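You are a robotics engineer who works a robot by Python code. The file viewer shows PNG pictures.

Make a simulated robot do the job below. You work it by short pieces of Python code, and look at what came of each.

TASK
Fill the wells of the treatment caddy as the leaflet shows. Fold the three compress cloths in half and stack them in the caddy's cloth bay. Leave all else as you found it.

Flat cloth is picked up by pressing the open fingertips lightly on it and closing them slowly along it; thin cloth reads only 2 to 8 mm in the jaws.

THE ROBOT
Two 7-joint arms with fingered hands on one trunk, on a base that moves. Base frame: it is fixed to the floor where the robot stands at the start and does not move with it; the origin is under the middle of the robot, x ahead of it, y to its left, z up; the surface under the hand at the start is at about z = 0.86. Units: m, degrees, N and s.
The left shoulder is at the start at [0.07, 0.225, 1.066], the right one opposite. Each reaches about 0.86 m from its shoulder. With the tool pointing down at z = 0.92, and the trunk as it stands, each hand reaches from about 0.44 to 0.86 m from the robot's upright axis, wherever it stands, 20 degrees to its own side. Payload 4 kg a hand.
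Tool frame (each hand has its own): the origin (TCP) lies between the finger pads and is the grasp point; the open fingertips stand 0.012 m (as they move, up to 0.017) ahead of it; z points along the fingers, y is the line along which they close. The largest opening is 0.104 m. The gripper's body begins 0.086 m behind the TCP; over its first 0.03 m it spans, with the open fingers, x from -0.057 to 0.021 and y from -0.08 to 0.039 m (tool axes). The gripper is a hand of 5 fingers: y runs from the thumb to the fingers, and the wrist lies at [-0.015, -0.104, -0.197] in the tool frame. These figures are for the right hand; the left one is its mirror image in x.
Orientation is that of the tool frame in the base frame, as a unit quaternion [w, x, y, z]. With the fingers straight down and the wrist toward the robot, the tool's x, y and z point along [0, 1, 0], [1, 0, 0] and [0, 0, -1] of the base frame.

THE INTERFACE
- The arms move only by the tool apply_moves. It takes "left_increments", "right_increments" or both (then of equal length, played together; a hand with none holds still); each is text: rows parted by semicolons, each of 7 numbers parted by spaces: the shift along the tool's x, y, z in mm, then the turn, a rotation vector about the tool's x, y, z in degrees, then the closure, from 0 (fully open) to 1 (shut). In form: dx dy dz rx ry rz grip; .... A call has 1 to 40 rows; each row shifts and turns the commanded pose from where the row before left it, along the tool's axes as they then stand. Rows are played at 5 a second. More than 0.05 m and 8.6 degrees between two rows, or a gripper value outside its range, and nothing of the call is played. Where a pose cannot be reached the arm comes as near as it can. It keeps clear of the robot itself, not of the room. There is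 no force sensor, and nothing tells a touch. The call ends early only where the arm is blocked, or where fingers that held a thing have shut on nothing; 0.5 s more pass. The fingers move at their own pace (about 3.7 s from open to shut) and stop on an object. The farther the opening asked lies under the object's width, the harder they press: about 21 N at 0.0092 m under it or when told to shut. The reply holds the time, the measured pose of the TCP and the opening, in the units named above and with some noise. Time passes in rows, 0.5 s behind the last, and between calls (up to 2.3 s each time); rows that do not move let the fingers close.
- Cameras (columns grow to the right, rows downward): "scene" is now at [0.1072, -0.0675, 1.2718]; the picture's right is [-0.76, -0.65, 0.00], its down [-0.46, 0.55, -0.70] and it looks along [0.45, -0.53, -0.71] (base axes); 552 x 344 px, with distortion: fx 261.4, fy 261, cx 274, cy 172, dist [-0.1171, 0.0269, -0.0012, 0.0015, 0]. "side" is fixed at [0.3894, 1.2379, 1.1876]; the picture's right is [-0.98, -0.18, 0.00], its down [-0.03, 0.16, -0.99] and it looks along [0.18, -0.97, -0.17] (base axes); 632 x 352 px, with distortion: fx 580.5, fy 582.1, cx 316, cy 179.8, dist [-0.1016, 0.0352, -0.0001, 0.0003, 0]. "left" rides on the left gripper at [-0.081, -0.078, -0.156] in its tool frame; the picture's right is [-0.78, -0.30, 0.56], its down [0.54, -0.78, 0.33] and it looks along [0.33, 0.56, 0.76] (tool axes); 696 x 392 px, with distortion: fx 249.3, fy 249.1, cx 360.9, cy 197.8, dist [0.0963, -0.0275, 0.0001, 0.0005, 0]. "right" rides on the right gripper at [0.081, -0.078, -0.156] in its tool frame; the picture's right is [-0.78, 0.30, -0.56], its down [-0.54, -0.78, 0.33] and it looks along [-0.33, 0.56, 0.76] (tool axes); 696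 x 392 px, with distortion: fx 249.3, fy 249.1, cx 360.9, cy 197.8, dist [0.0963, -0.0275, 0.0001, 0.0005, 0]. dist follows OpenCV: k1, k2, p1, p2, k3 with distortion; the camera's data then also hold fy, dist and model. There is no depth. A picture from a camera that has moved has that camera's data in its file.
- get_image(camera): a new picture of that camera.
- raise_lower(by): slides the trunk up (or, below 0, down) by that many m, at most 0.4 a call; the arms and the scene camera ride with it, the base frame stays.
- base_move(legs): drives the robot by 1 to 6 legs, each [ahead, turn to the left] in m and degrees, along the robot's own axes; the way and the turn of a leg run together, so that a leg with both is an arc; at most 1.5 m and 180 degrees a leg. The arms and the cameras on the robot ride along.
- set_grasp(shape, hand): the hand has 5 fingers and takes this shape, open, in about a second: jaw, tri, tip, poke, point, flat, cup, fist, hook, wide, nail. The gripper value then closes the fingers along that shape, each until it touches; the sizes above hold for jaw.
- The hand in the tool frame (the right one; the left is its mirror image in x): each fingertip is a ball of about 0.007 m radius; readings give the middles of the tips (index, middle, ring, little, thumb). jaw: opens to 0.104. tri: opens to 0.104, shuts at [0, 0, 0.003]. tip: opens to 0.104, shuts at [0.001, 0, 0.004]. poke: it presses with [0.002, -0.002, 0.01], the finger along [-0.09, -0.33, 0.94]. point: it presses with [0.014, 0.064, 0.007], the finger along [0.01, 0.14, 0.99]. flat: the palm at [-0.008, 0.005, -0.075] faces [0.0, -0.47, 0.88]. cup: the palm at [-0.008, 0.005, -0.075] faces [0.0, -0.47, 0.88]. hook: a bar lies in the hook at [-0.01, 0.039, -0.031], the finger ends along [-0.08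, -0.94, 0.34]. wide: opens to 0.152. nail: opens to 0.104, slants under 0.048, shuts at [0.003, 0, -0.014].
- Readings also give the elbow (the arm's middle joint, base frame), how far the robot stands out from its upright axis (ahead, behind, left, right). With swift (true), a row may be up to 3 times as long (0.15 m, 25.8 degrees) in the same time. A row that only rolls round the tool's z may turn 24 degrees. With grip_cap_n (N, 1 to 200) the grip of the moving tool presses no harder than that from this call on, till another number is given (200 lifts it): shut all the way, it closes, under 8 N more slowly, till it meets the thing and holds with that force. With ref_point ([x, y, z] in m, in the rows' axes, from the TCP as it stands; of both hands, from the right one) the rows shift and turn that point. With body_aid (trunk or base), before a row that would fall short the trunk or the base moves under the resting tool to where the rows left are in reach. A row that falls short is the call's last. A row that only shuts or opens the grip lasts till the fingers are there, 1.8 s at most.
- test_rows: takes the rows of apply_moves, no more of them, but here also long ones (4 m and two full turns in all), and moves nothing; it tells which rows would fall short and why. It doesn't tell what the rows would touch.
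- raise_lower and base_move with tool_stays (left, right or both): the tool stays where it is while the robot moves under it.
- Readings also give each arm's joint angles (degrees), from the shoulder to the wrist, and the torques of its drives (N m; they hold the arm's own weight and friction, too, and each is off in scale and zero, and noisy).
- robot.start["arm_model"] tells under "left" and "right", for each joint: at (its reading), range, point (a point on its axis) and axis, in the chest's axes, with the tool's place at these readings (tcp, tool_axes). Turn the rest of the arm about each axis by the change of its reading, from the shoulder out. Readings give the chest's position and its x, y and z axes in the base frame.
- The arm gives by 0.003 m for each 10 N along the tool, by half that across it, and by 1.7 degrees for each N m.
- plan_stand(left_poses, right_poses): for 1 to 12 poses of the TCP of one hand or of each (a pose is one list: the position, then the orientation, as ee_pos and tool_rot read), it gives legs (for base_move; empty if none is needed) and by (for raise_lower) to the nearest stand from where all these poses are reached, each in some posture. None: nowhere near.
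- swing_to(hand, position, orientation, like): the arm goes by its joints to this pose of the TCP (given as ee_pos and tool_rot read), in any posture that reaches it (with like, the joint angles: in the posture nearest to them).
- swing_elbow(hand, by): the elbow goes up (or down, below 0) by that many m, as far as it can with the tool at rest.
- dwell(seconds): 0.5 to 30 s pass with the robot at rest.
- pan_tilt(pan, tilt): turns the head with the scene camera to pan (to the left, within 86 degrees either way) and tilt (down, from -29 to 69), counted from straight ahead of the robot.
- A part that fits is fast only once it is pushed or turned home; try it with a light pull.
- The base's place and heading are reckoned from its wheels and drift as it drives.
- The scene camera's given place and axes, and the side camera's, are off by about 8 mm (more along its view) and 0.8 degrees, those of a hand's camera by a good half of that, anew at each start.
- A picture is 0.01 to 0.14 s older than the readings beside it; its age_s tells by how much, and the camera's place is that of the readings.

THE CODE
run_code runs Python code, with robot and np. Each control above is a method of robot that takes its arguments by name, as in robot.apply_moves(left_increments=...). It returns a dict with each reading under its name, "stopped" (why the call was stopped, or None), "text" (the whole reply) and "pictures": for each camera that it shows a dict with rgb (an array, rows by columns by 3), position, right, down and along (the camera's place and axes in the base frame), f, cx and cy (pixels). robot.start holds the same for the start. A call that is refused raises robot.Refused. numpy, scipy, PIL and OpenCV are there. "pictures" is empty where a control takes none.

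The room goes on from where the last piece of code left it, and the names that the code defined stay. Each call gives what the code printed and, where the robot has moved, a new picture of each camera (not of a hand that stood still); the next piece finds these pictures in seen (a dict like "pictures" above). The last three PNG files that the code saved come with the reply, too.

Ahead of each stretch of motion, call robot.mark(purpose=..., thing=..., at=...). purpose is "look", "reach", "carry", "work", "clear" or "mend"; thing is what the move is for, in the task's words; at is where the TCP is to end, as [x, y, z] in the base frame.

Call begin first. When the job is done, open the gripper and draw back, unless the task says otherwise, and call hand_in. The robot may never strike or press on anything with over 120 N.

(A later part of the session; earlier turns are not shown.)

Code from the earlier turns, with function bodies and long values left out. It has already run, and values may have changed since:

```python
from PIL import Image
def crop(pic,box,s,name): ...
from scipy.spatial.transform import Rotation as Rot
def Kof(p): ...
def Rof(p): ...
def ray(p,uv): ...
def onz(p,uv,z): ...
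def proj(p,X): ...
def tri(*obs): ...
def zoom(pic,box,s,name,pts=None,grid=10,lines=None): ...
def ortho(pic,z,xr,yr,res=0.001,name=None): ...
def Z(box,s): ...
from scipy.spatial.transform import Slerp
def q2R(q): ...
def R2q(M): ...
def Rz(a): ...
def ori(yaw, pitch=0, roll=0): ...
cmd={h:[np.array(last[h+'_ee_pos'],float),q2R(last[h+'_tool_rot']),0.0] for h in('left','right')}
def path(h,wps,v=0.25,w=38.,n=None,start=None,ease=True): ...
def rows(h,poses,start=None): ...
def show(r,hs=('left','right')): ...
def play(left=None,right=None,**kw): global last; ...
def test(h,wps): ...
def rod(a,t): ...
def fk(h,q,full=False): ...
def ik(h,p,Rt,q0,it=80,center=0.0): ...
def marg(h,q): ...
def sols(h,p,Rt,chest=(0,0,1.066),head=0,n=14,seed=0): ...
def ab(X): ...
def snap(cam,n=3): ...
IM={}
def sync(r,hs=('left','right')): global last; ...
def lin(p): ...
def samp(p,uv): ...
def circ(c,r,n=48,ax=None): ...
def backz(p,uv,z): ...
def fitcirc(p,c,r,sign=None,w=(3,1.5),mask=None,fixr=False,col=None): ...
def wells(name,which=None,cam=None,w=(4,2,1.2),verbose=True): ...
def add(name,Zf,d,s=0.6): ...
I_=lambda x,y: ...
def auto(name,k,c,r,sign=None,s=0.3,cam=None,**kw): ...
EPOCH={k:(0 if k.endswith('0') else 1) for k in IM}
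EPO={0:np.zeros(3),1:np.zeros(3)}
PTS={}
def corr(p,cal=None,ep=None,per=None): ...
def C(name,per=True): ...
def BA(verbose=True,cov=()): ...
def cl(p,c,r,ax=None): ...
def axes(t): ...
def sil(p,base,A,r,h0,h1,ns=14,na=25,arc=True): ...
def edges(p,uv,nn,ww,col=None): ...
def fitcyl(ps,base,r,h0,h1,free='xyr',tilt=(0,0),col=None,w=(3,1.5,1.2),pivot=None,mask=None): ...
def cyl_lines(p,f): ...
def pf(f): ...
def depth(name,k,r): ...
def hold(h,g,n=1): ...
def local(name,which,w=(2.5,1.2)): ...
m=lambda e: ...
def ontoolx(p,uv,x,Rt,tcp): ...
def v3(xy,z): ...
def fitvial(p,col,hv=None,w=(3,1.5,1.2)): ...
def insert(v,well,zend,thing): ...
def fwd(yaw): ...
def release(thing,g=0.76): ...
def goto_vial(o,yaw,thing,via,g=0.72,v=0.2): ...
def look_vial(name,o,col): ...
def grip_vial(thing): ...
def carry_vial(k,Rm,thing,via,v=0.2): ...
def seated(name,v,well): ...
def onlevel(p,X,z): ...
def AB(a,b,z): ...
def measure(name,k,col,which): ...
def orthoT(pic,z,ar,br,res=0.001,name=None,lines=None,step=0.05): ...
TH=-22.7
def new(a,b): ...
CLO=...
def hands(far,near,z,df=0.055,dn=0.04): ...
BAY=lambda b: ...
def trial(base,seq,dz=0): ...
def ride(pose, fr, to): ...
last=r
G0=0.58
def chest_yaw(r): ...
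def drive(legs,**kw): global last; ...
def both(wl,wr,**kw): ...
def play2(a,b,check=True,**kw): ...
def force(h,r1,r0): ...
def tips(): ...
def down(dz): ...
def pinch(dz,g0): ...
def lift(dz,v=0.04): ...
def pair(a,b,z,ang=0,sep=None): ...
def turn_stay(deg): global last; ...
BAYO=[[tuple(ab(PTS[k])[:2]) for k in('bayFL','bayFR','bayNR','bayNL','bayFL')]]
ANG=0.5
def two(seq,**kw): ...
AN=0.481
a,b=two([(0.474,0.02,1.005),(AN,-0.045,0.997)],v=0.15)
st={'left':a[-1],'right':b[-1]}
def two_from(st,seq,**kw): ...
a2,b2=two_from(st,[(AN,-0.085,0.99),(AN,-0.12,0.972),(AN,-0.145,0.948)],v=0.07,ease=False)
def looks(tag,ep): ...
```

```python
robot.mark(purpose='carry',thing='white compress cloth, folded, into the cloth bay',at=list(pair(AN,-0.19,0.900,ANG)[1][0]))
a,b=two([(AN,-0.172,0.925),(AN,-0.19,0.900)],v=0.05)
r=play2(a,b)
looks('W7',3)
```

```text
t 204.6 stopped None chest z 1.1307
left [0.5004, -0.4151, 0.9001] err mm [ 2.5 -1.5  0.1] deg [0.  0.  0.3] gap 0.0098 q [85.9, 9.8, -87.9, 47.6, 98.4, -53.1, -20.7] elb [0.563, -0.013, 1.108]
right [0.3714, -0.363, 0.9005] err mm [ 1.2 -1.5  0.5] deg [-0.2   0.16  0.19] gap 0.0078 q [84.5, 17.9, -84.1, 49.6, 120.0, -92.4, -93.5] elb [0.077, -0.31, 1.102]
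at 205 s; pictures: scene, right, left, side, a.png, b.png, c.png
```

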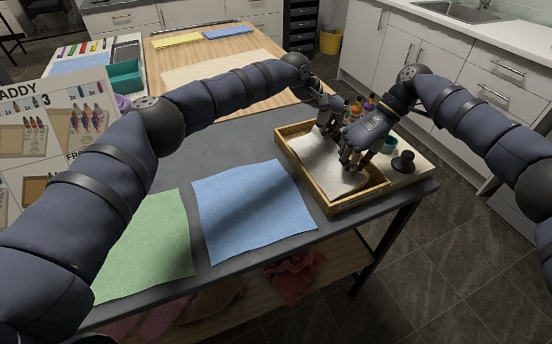

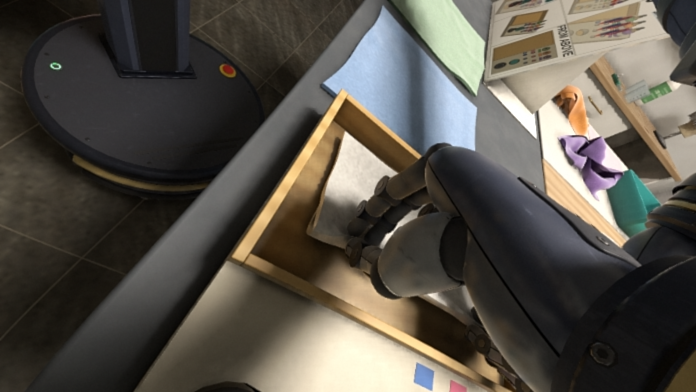

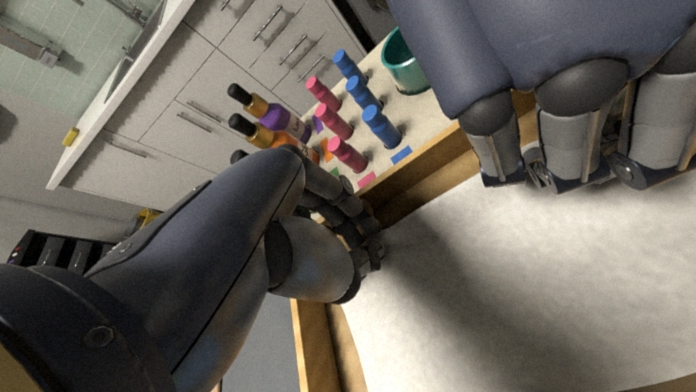

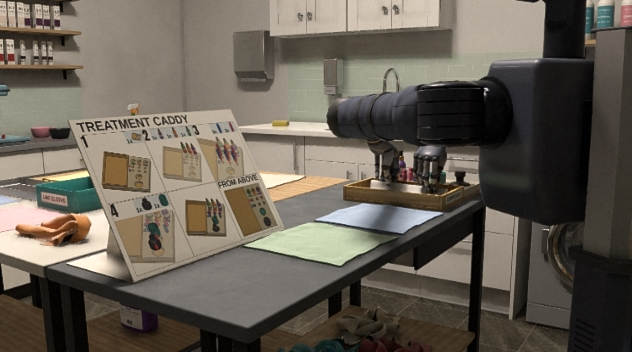

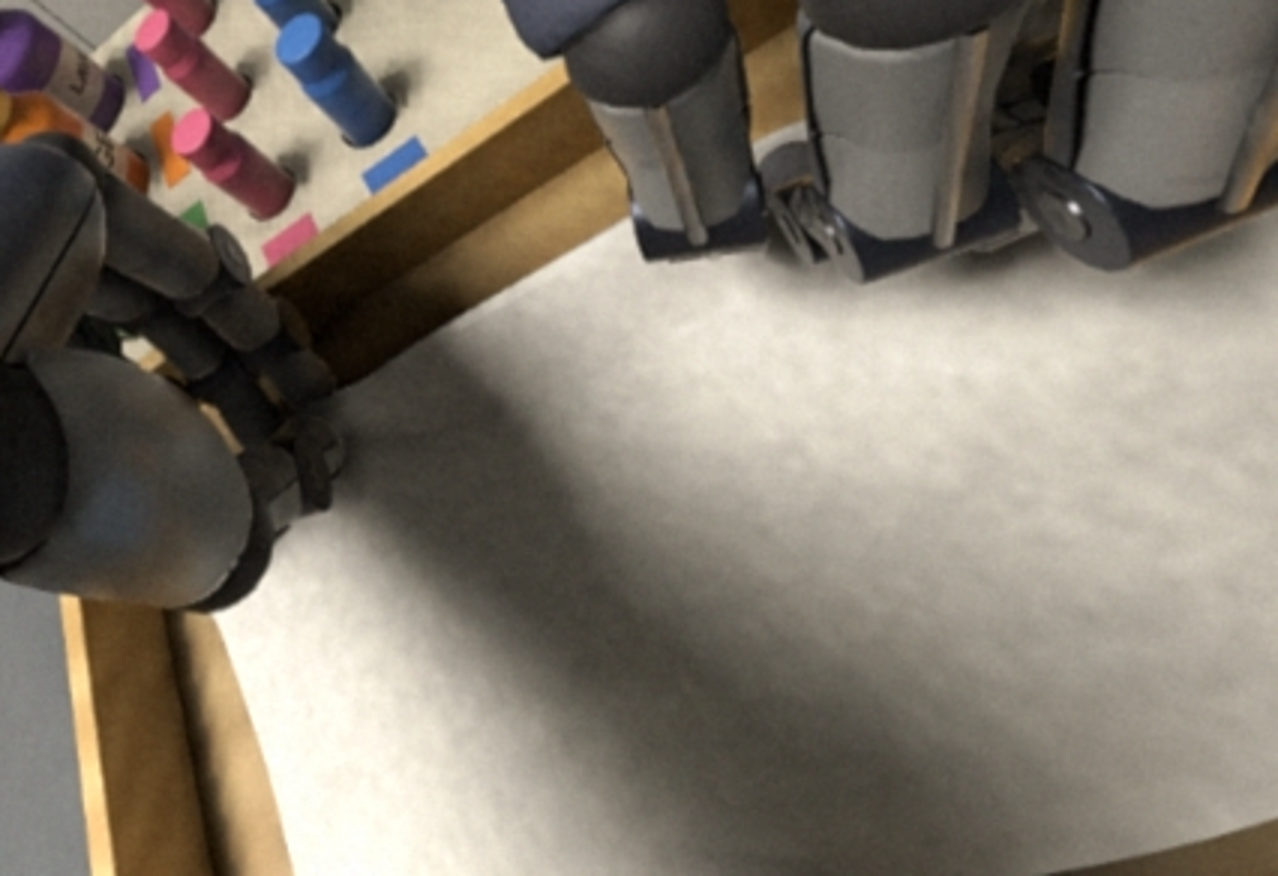

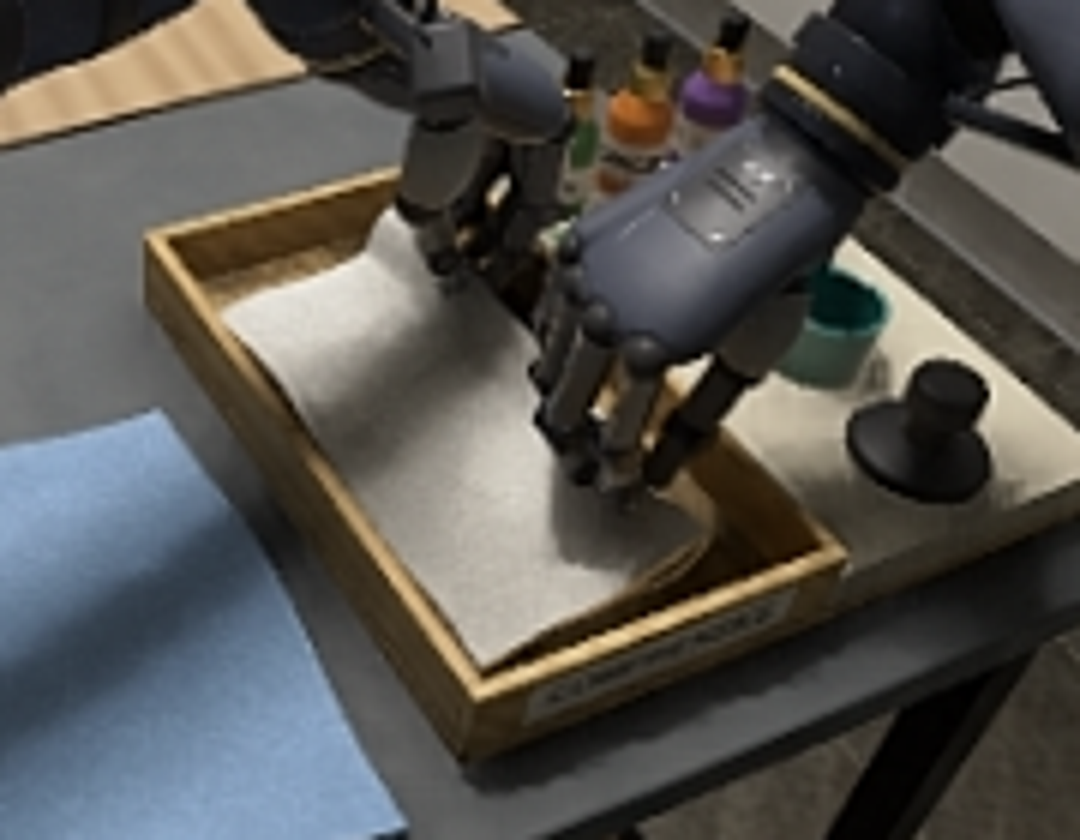

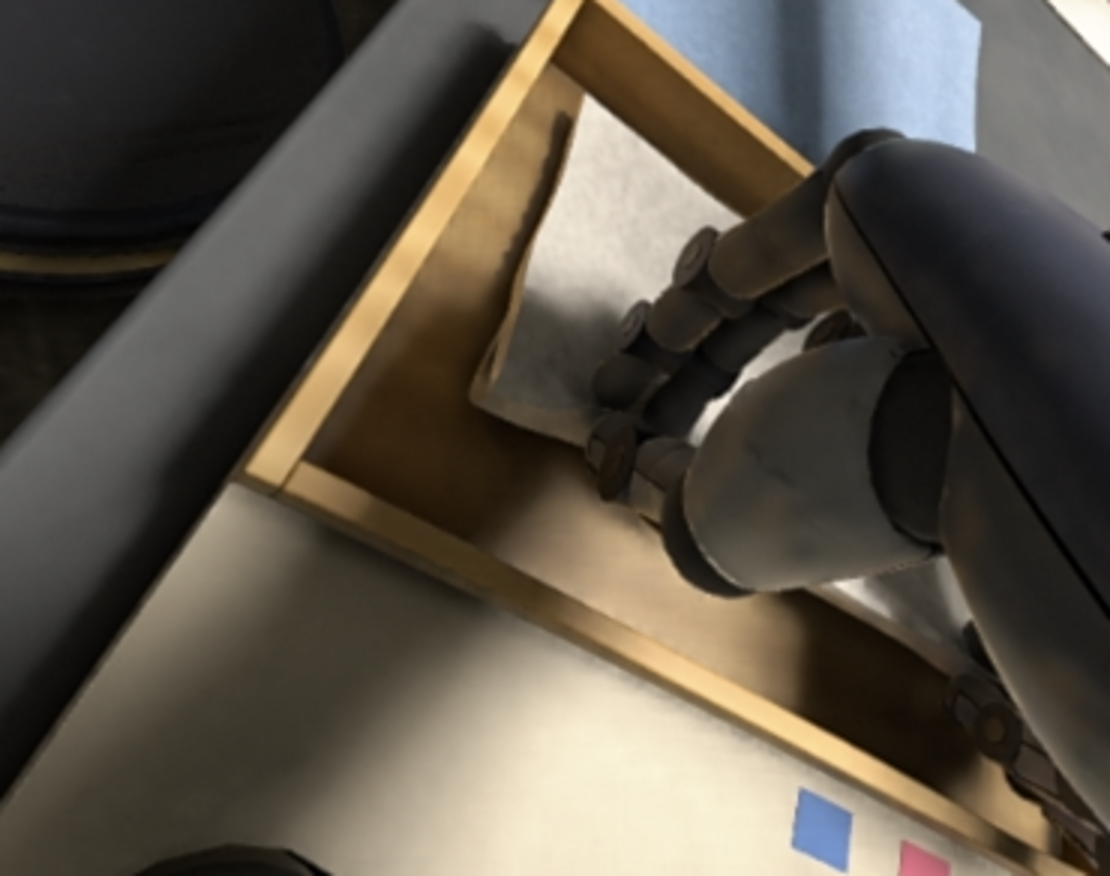

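```python
robot.mark(purpose='clear',thing='white compress cloth',at=list(cmd['right'][0]+[0,0,0.06]))
G1=0.77
def release(dz=0.05):
    a=hold('left',G1,1); b=hold('right',G1,1)
    a2=path('left',[(cmd['left'][0]+[0,0,dz],None,G1)],v=0.05,start=a[-1]); b2=path('right',[(cmd['right'][0]+[0,0,dz],None,G1)],start=b[-1],n=len(a2))
    return play2(a+a2,b+b2)
r=release(0.06)
looks('W8',3)
```

```text
t 207.2 stopped None chest z 1.1307
left [0.4997, -0.4148, 0.9602] err mm [ 1.8 -1.2  0.2] deg [0.   0.   0.19] gap 0.024 q [90.7, 9.9, -85.3, 48.1, 98.5, -58.7, -19.0] elb [0.564, -0.013, 1.137]
right [0.3716, -0.3622, 0.9604] err mm [ 1.4 -0.7  0.4] deg [-0.2   0.16  0.19] gap 0.0211 q [89.0, 17.8, -81.1, 50.0, 120.7, -97.2, -89.6] elb [0.078, -0.311, 1.128]
at 207 s; pictures: scene, right, left, side, a.png, b.png, c.png
```

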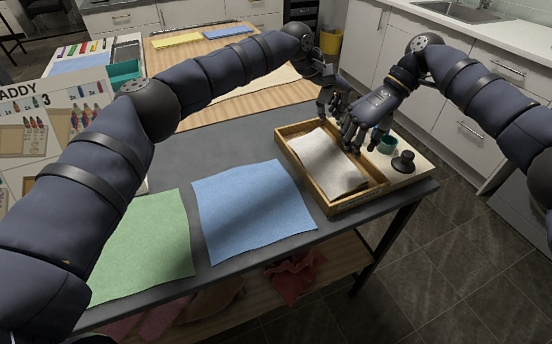

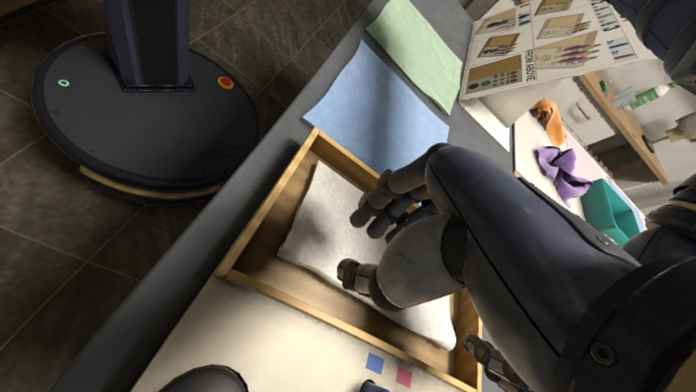

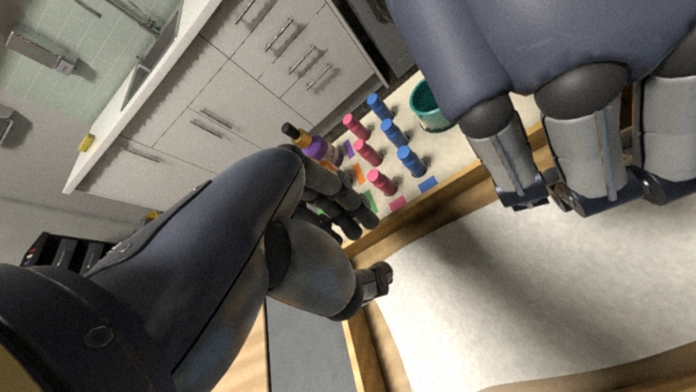

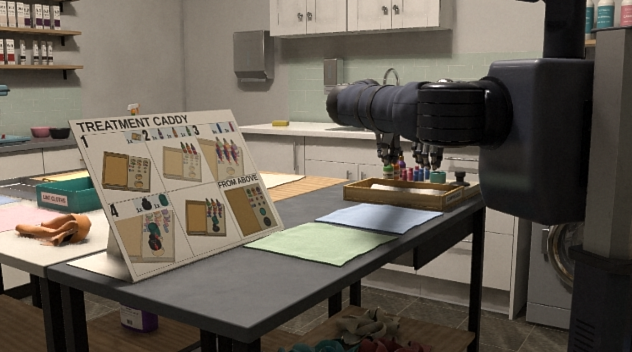

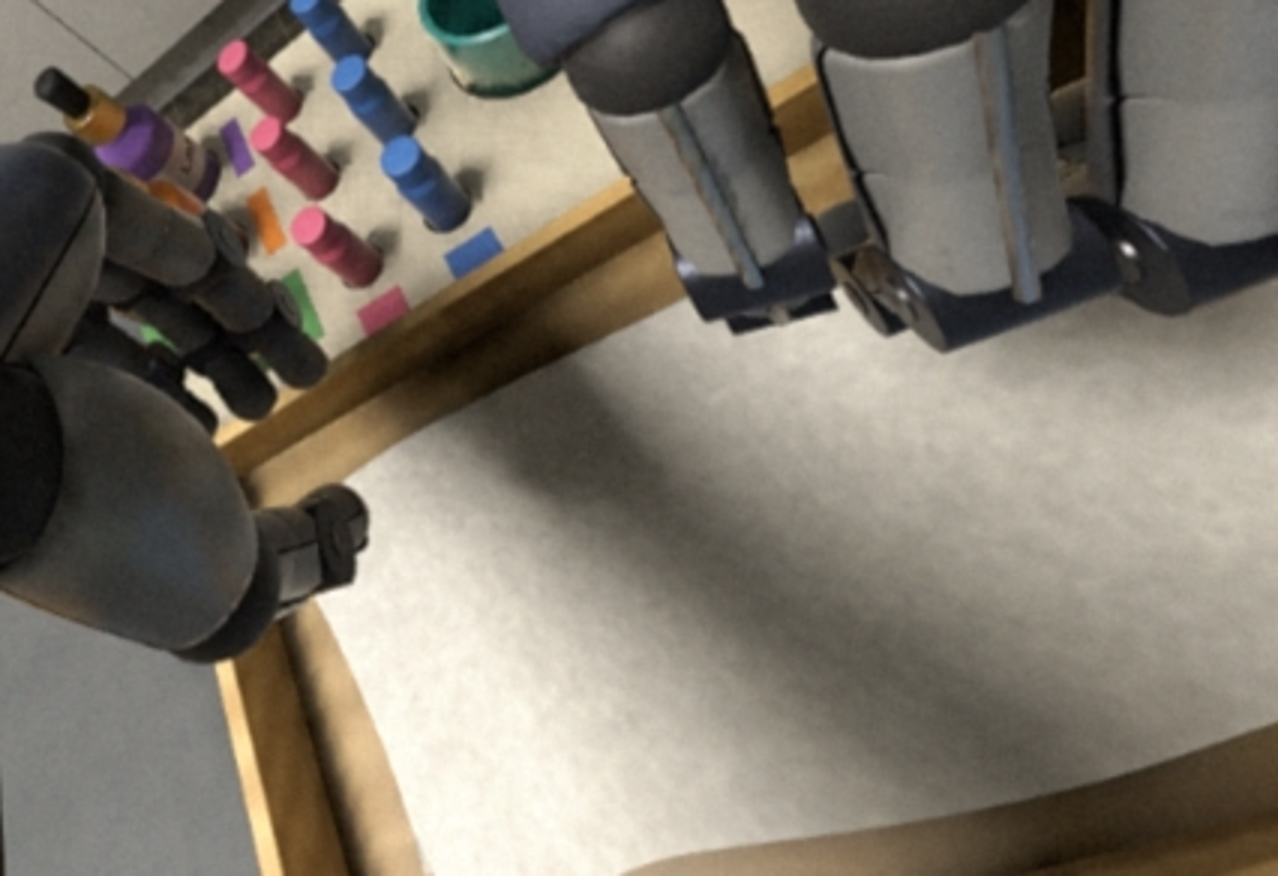

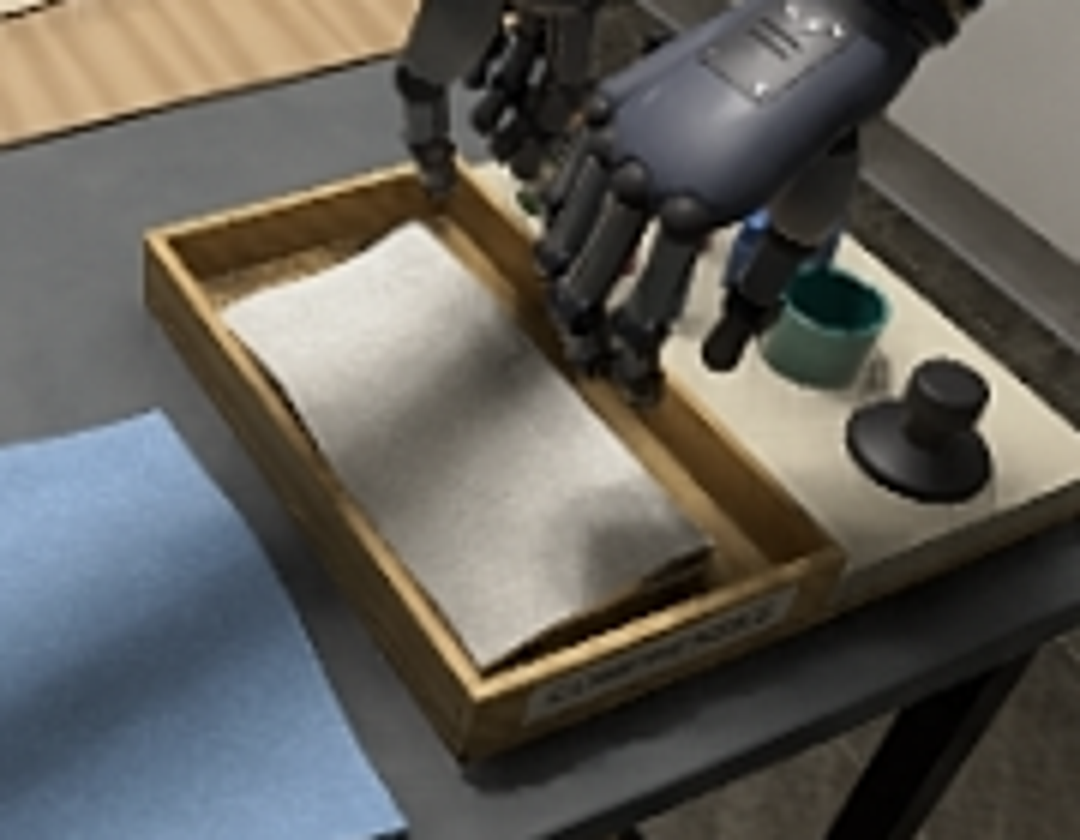

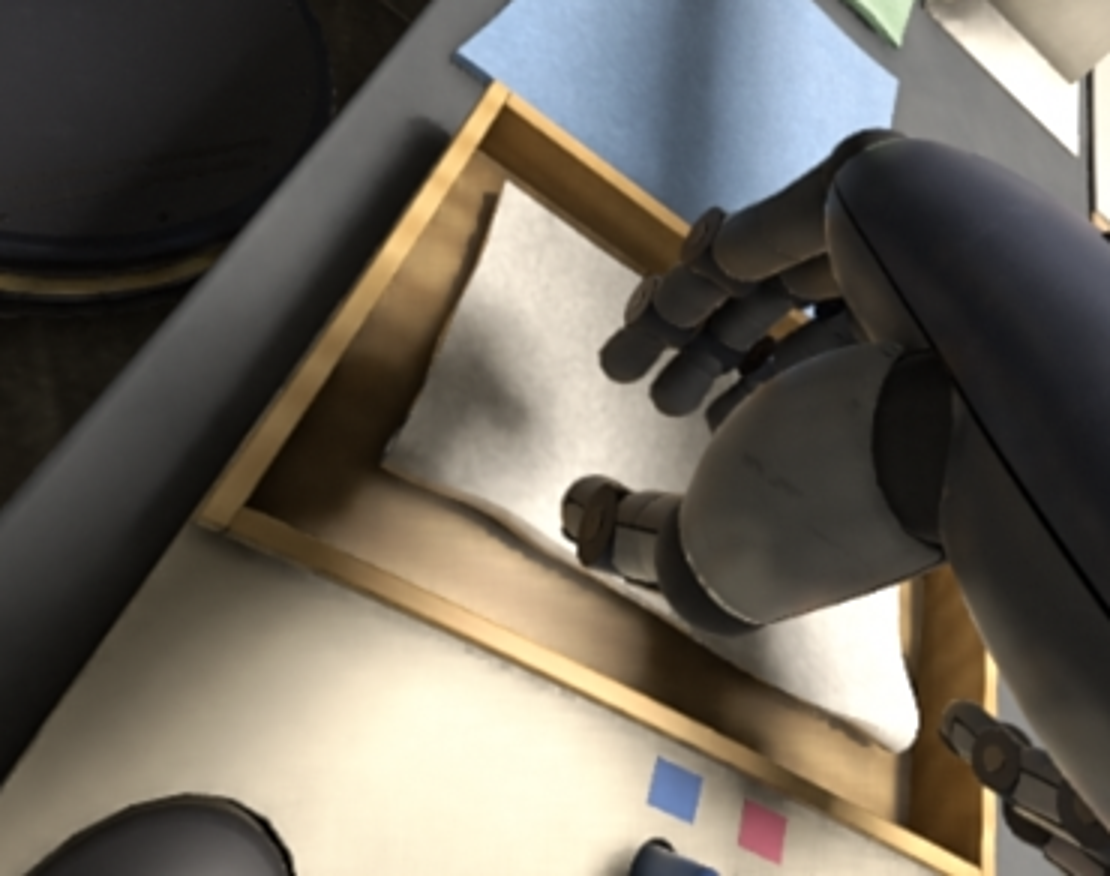

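```python
ims=[orthoT(C(c_+'W8'),0.880,(0.39,0.73),(-0.26,-0.04),0.0005) for c_ in('scene','left','right')]
W=Image.new('RGB',(sum(i.width for i in ims),ims[0].height))
x=0
for i in ims: W.paste(i,(x,0)); x+=i.width
W.save('a.png')
zoom(IM['sideW8'],(330,150,500,220),8,'b.png',grid=0)
IM['sW8']=snap('scene',4); EPOCH['sW8']=3
orthoT(C('sW8'),0.864,(0.35,0.70),(-0.1,0.5),0.0005,'c.png',lines=[CLO['green'],CLO['blue']])
print(CLO)
```

```text
{'blue': (array([0.6327, 0.063 ]), array([0.3943, 0.0737])), 'green': (array([0.6333, 0.3246]), array([0.396 , 0.3333])), 'white': (array([0.634, 0.579]), array([0.4 , 0.59]))}
at 207 s; pictures: a.png, b.png, c.png
```

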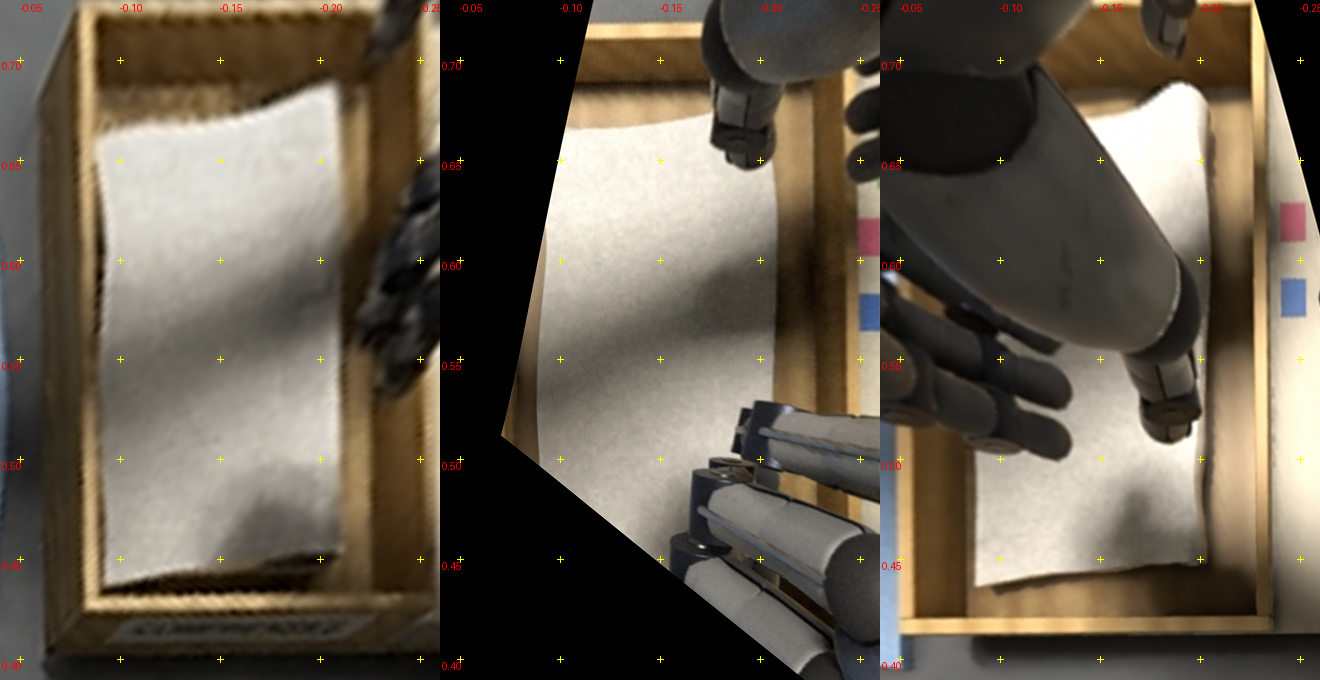

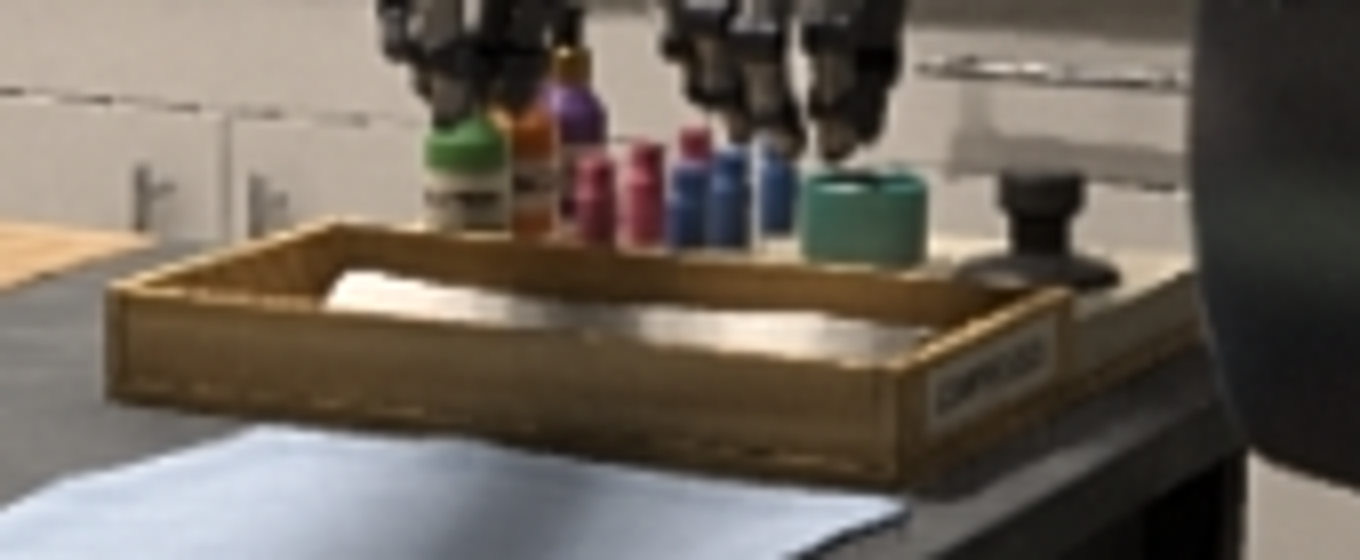

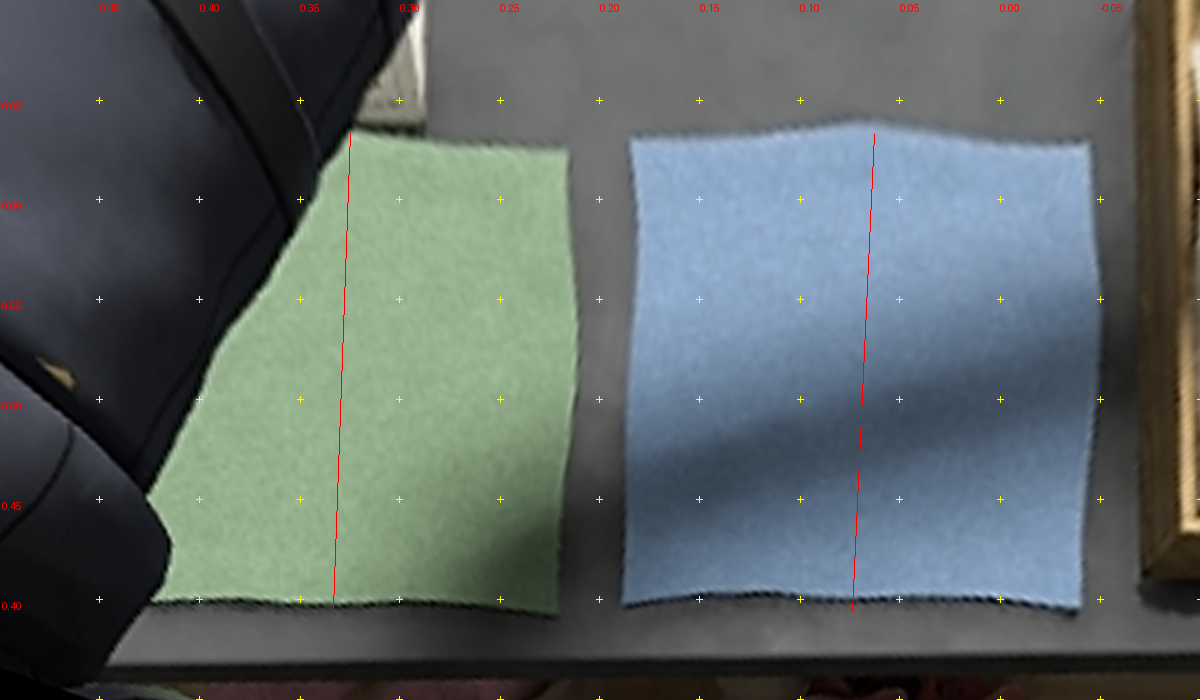

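```python
bp=np.r_[last['robot x, y, heading'][:2],0]; print(ab(bp), last['robot x, y, heading'][2]-TH)
def rot_about(pose,deg,c=None):
    c=np.r_[last['robot x, y, heading'][:2],0] if c is None else c
    Q=Rz(deg); return (c+Q@(pose[0]-c),Q@pose[1])+tuple(pose[2:])
gf,gn=CLO['green'][0]+[0.003,0.001],CLO['green'][1]+[0.003,0.001]
hl,hr=hands(gf,gn,0.95)
pl,pr=rot_about(hl,-25),rot_about(hr,-25)
print(ab(pl[0]),ab(pr[0]))
base=ab(bp)[:2]
trial(base,[('now',-35,((cmd['left'][0],cmd['left'][1]),(cmd['right'][0],cmd['right'][1]))),('pre',-35,(pl,pr)),('over',-10,(hl,hr)),('pinch',-10,hands(gf,gn,0.873)),('up',-10,hands(gf,gn,1.01))],dz=0.06)
ml,mr=pair(0.468,-0.06,0.975,-10)
a,b=both([(ml[0],ml[1],0.68),(pl[0],pl[1],G0)],[(mr[0],mr[1],0.68),(pr[0],pr[1],G0)],v=0.2)
print(len(a),robot.test_rows(left_increments=rows('left',a),right_increments=rows('right',b))['text'])
for x,y in zip(a,b): print(ab(x[0]).round(3),ab(y[0]).round(3),round(np.linalg.norm(x[0]-y[0]),3))
```

```text
[0.0502 0.2196 0.    ] -34.900000000000006
[0.5772 0.093  0.95  ] [0.4504 0.1579 0.95  ]
now        -35  |   85    8  -71   48   85  -64  -18 m 31 e0.000 el [0.52 0.2  1.11] |   86   18  -74   51  115  -99  -87 m 15 e0.000 el [ 0.19 -0.26  1.12]
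pre        -35  |   71   55  -62   99  105  -75  -41 m 39 e0.000 el [0.55 0.47 1.08] |   84    4  -81   99   87  -62   -3 m 27 e0.000 el [ 0.25 -0.2   1.1 ]
over       -10  |   71   55  -61   99  105  -75  -41 m 39 e0.000 el [0.4  0.65 1.07] |   83    4  -80   99   86  -63   -3 m 27 e0.000 el [ 0.4  -0.07  1.09]
pinch      -10  |   60   54  -61   99  100  -69  -45 m 44 e0.000 el [0.38 0.65 1.04] |   72    4  -82   99   77  -61   -6 m 27 e0.000 el [ 0.39 -0.07  1.03]
up         -10  |   79   54  -61   98  109  -81  -37 m 33 e0.000 el [0.4  0.65 1.1 ] |   89    3  -76   98   93  -66   -2 m 26 e0.000 el [ 0.41 -0.07  1.13]
9 every row is in reach
left fingertips at the last pose, as now bent (base frame): [[0.551, -0.145, 0.946], [0.562, -0.158, 0.946], [0.573, -0.171, 0.95], [0.58, -0.185, 0.962], [0.585, -0.125, 0.947]]
right fingertips at the last pose, as now bent (base frame): [[0.488, -0.011, 0.946], [0.499, -0.024, 0.946], [0.51, -0.037, 0.949], [0.52, -0.047, 0.962], [0.462, -0.041, 0.947]]
[ 0.617 -0.166  0.965] [ 0.479 -0.163  0.965] 0.138
[ 0.613 -0.137  0.97 ] [ 0.476 -0.126  0.97 ] 0.138
[ 0.609 -0.103  0.974] [ 0.472 -0.085  0.974] 0.138
[ 0.604 -0.066  0.975] [ 0.468 -0.039  0.975] 0.138
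[ 0.598 -0.029  0.973] [0.464 0.007 0.973] 0.139
[0.593 0.008 0.969] [0.46  0.052 0.969] 0.14
[0.587 0.042 0.964] [0.456 0.094 0.964] 0.141
[0.581 0.071 0.957] [0.453 0.13  0.957] 0.142
[0.577 0.093 0.95 ] [0.45  0.158 0.95 ] 0.142
at 207 s; pictures: scene, side
```

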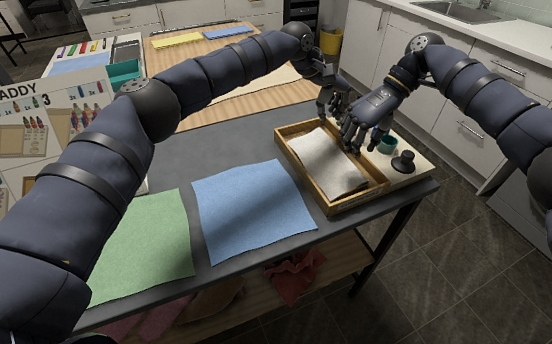

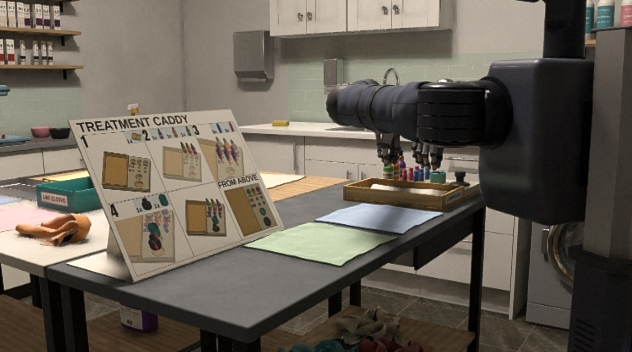

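```python
robot.mark(purpose='reach',thing='green compress cloth',at=list(hands(gf,gn,0.875)[1][0]))
r=play2(a,b)
r=robot.base_move(legs=[[0,25]]); last=r
print(r['stopped'],r['robot x, y, heading'],ab(np.r_[r['robot x, y, heading'][:2],0]),r['robot x, y, heading'][2]-TH)
for h in('left','right'):
    cmd[h]=[np.array(r[h+'_ee_pos'],float),q2R(r[h+'_tool_rot']),cmd[h][2]]
    print(h,ab(cmd[h][0]).round(4),r[h+'_joint angles'],ab(np.array(r[h+'_elbow'])).round(3))
EPO[4]=np.zeros_like(EPO[3]); print(EPO)
for c_ in('left','right','scene','side'): IM[c_+'G1']=snap(c_,3); EPOCH[c_+'G1']=4
for c_,n_ in zip(('left','right','scene'),'abc'):
    orthoT(C(c_+'G1'),0.864,(0.36,0.68),(0.17,0.49),0.0004,n_+'.png',lines=[(gf,gn)])
```

```text
t 210.0 stopped None chest z 1.1281
left [0.5698, -0.1377, 0.95] err mm [ 1.4 -0.8  0. ] deg [-0.05 -0.1   0.41] gap 0.0434 q [85.5, 58.1, -80.7, 99.7, 113.4, -67.9, -44.1] elb [0.687, 0.227, 1.116]
right [0.4773, -0.0279, 0.9502] err mm [0.9 0.2 0.2] deg [0.26 0.01 0.51] gap 0.0416 q [96.9, 4.3, -93.5, 99.0, 99.9, -49.1, -5.5] elb [0.148, -0.276, 1.167]
(legs, **kw)
None [0.1307, 0.1834, -33.1] [0.0498 0.2196 0.    ] -10.400000000000002
left [0.5825 0.3255 0.95  ] [85.4, 58.2, -80.6, 99.8, 113.4, -67.9, -44.1] [0.393 0.66  1.116]
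right [0.4396 0.3318 0.9498] [96.9, 4.3, -93.5, 99.1, 99.8, -49.1, -5.4] [ 0.399 -0.078  1.167]
{0: array([ 0.0005,  0.0005, -0.0021]), 1: array([0., 0., 0.]), 2: array([0., 0., 0.]), 3: array([0., 0., 0.]), 4: array([0., 0., 0.])}
at 212 s; pictures: scene, right, left, side, a.png, b.png, c.png
```

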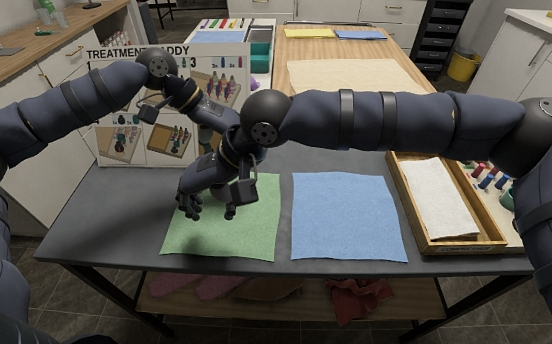

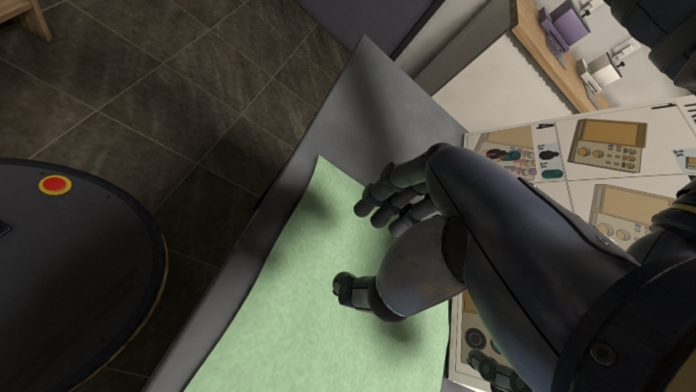

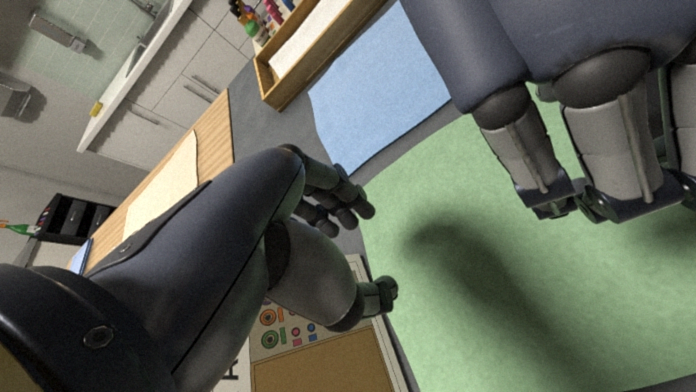

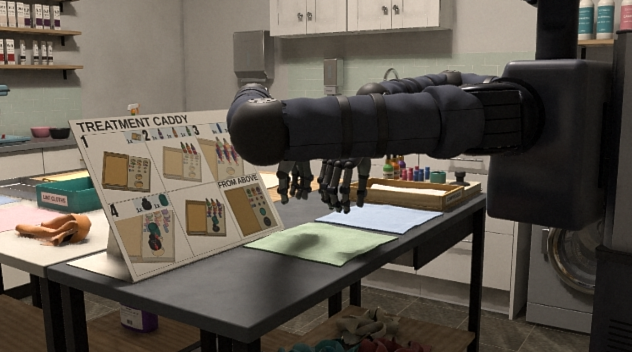

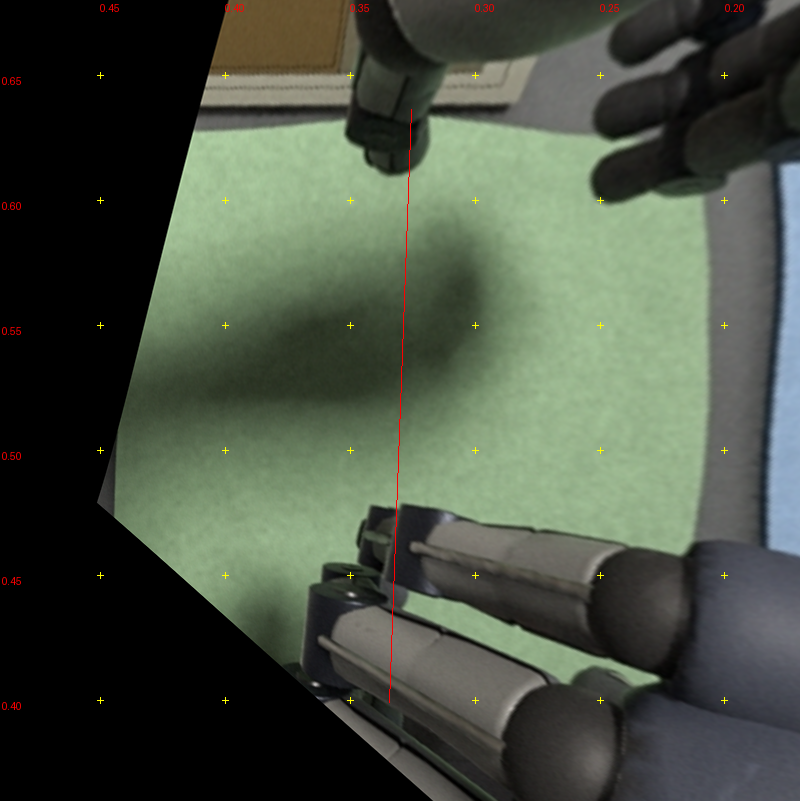

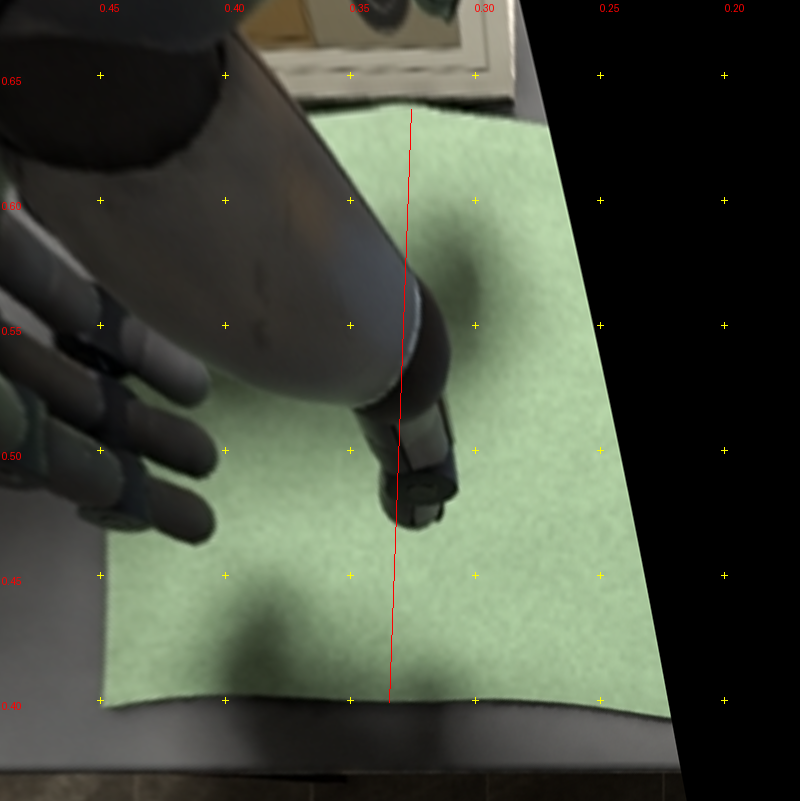

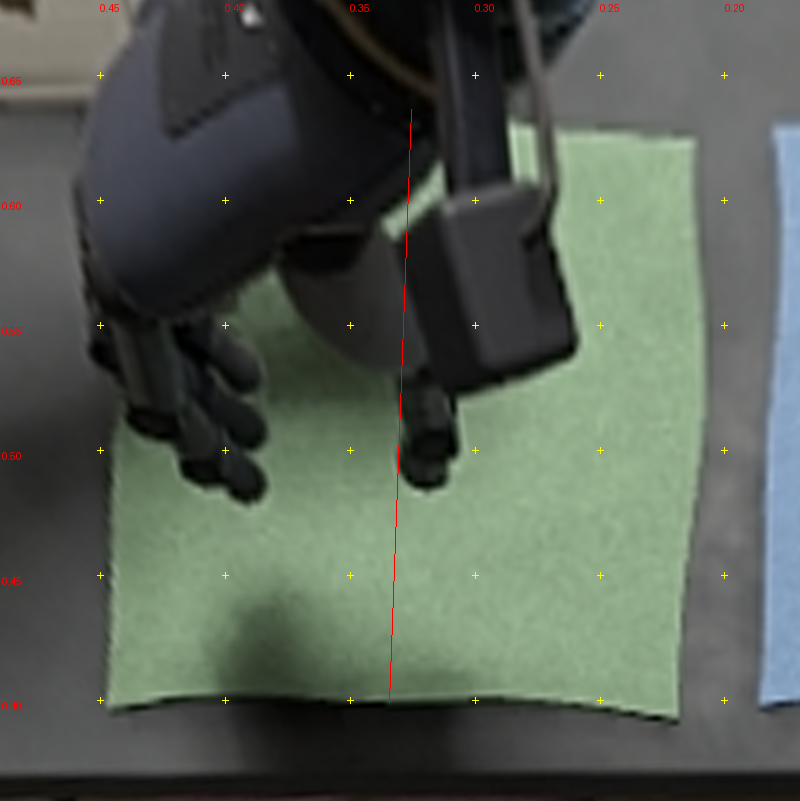

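```python
gf,gn=np.array([0.635,0.3228]),np.array([0.400,0.3315])
hl,hr=hands(gf,gn,0.880)
a,b=both([(hl[0],hl[1],G0)],[(hr[0],hr[1],G0)],v=0.07)
r0=play2(a,b)
r1=down(0.006)
for h in('left','right'): print(h,force(h,r1,r0).round(1))
tips()
for c_ in('left','right','scene'): IM[c_+'G2']=snap(c_,2); EPOCH[c_+'G2']=4
zoom(IM['leftG2'],(270,100,696,392),3,'a.png',grid=0)
zoom(IM['rightG2'],(150,100,520,392),3,'b.png',grid=0)
orthoT(C('sceneG2'),0.864,(0.36,0.68),(0.17,0.49),0.0004,'c.png',lines=[(gf,gn)])
```

```text
t 213.4 stopped None chest z 1.1282
left [0.6606, 0.0761, 0.8799] err mm [ 0.1  0.3 -0.1] deg [-0.02 -0.11 -0.  ] gap 0.0434 q [78.7, 58.3, -83.9, 99.8, 110.1, -60.4, -48.0] elb [0.615, 0.458, 1.093]
right [0.5329, 0.1347, 0.8795] err mm [-0.3  0.  -0.5] deg [0.05 0.22 0.22] gap 0.0416 q [91.0, 3.9, -100.0, 98.6, 93.0, -43.1, -5.4] elb [0.341, -0.2261, 1.131]
t 214.1 stopped None chest z 1.1283
left [0.6606, 0.0756, 0.8752] err mm [ 0.1 -0.2  1.2] deg [-0.16 -0.2  -0.  ] gap 0.0434 q [78.1, 58.1, -84.0, 99.5, 109.9, -59.9, -48.5] elb [0.615, 0.457, 1.091]
right [0.5334, 0.1353, 0.8749] err mm [0.2 0.6 0.9] deg [0.14 0.09 0.22] gap 0.0418 q [90.5, 3.7, -100.3, 98.3, 92.5, -42.8, -5.5] elb [0.341, -0.225, 1.127]
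left [-0.7 -0.5  2.8]
right [-0.  -1.4  3.6]
left [[-0.0059, 0.0285, 0.0045], [0.0108, 0.0288, 0.004], [-0.0003, -0.03, 0.0032]]
right [[0.0058, 0.0285, 0.0041], [-0.0106, 0.0295, 0.0049], [0.0003, -0.0304, 0.0022]]
at 214 s; pictures: scene, right, left, side, a.png, b.png, c.png
```

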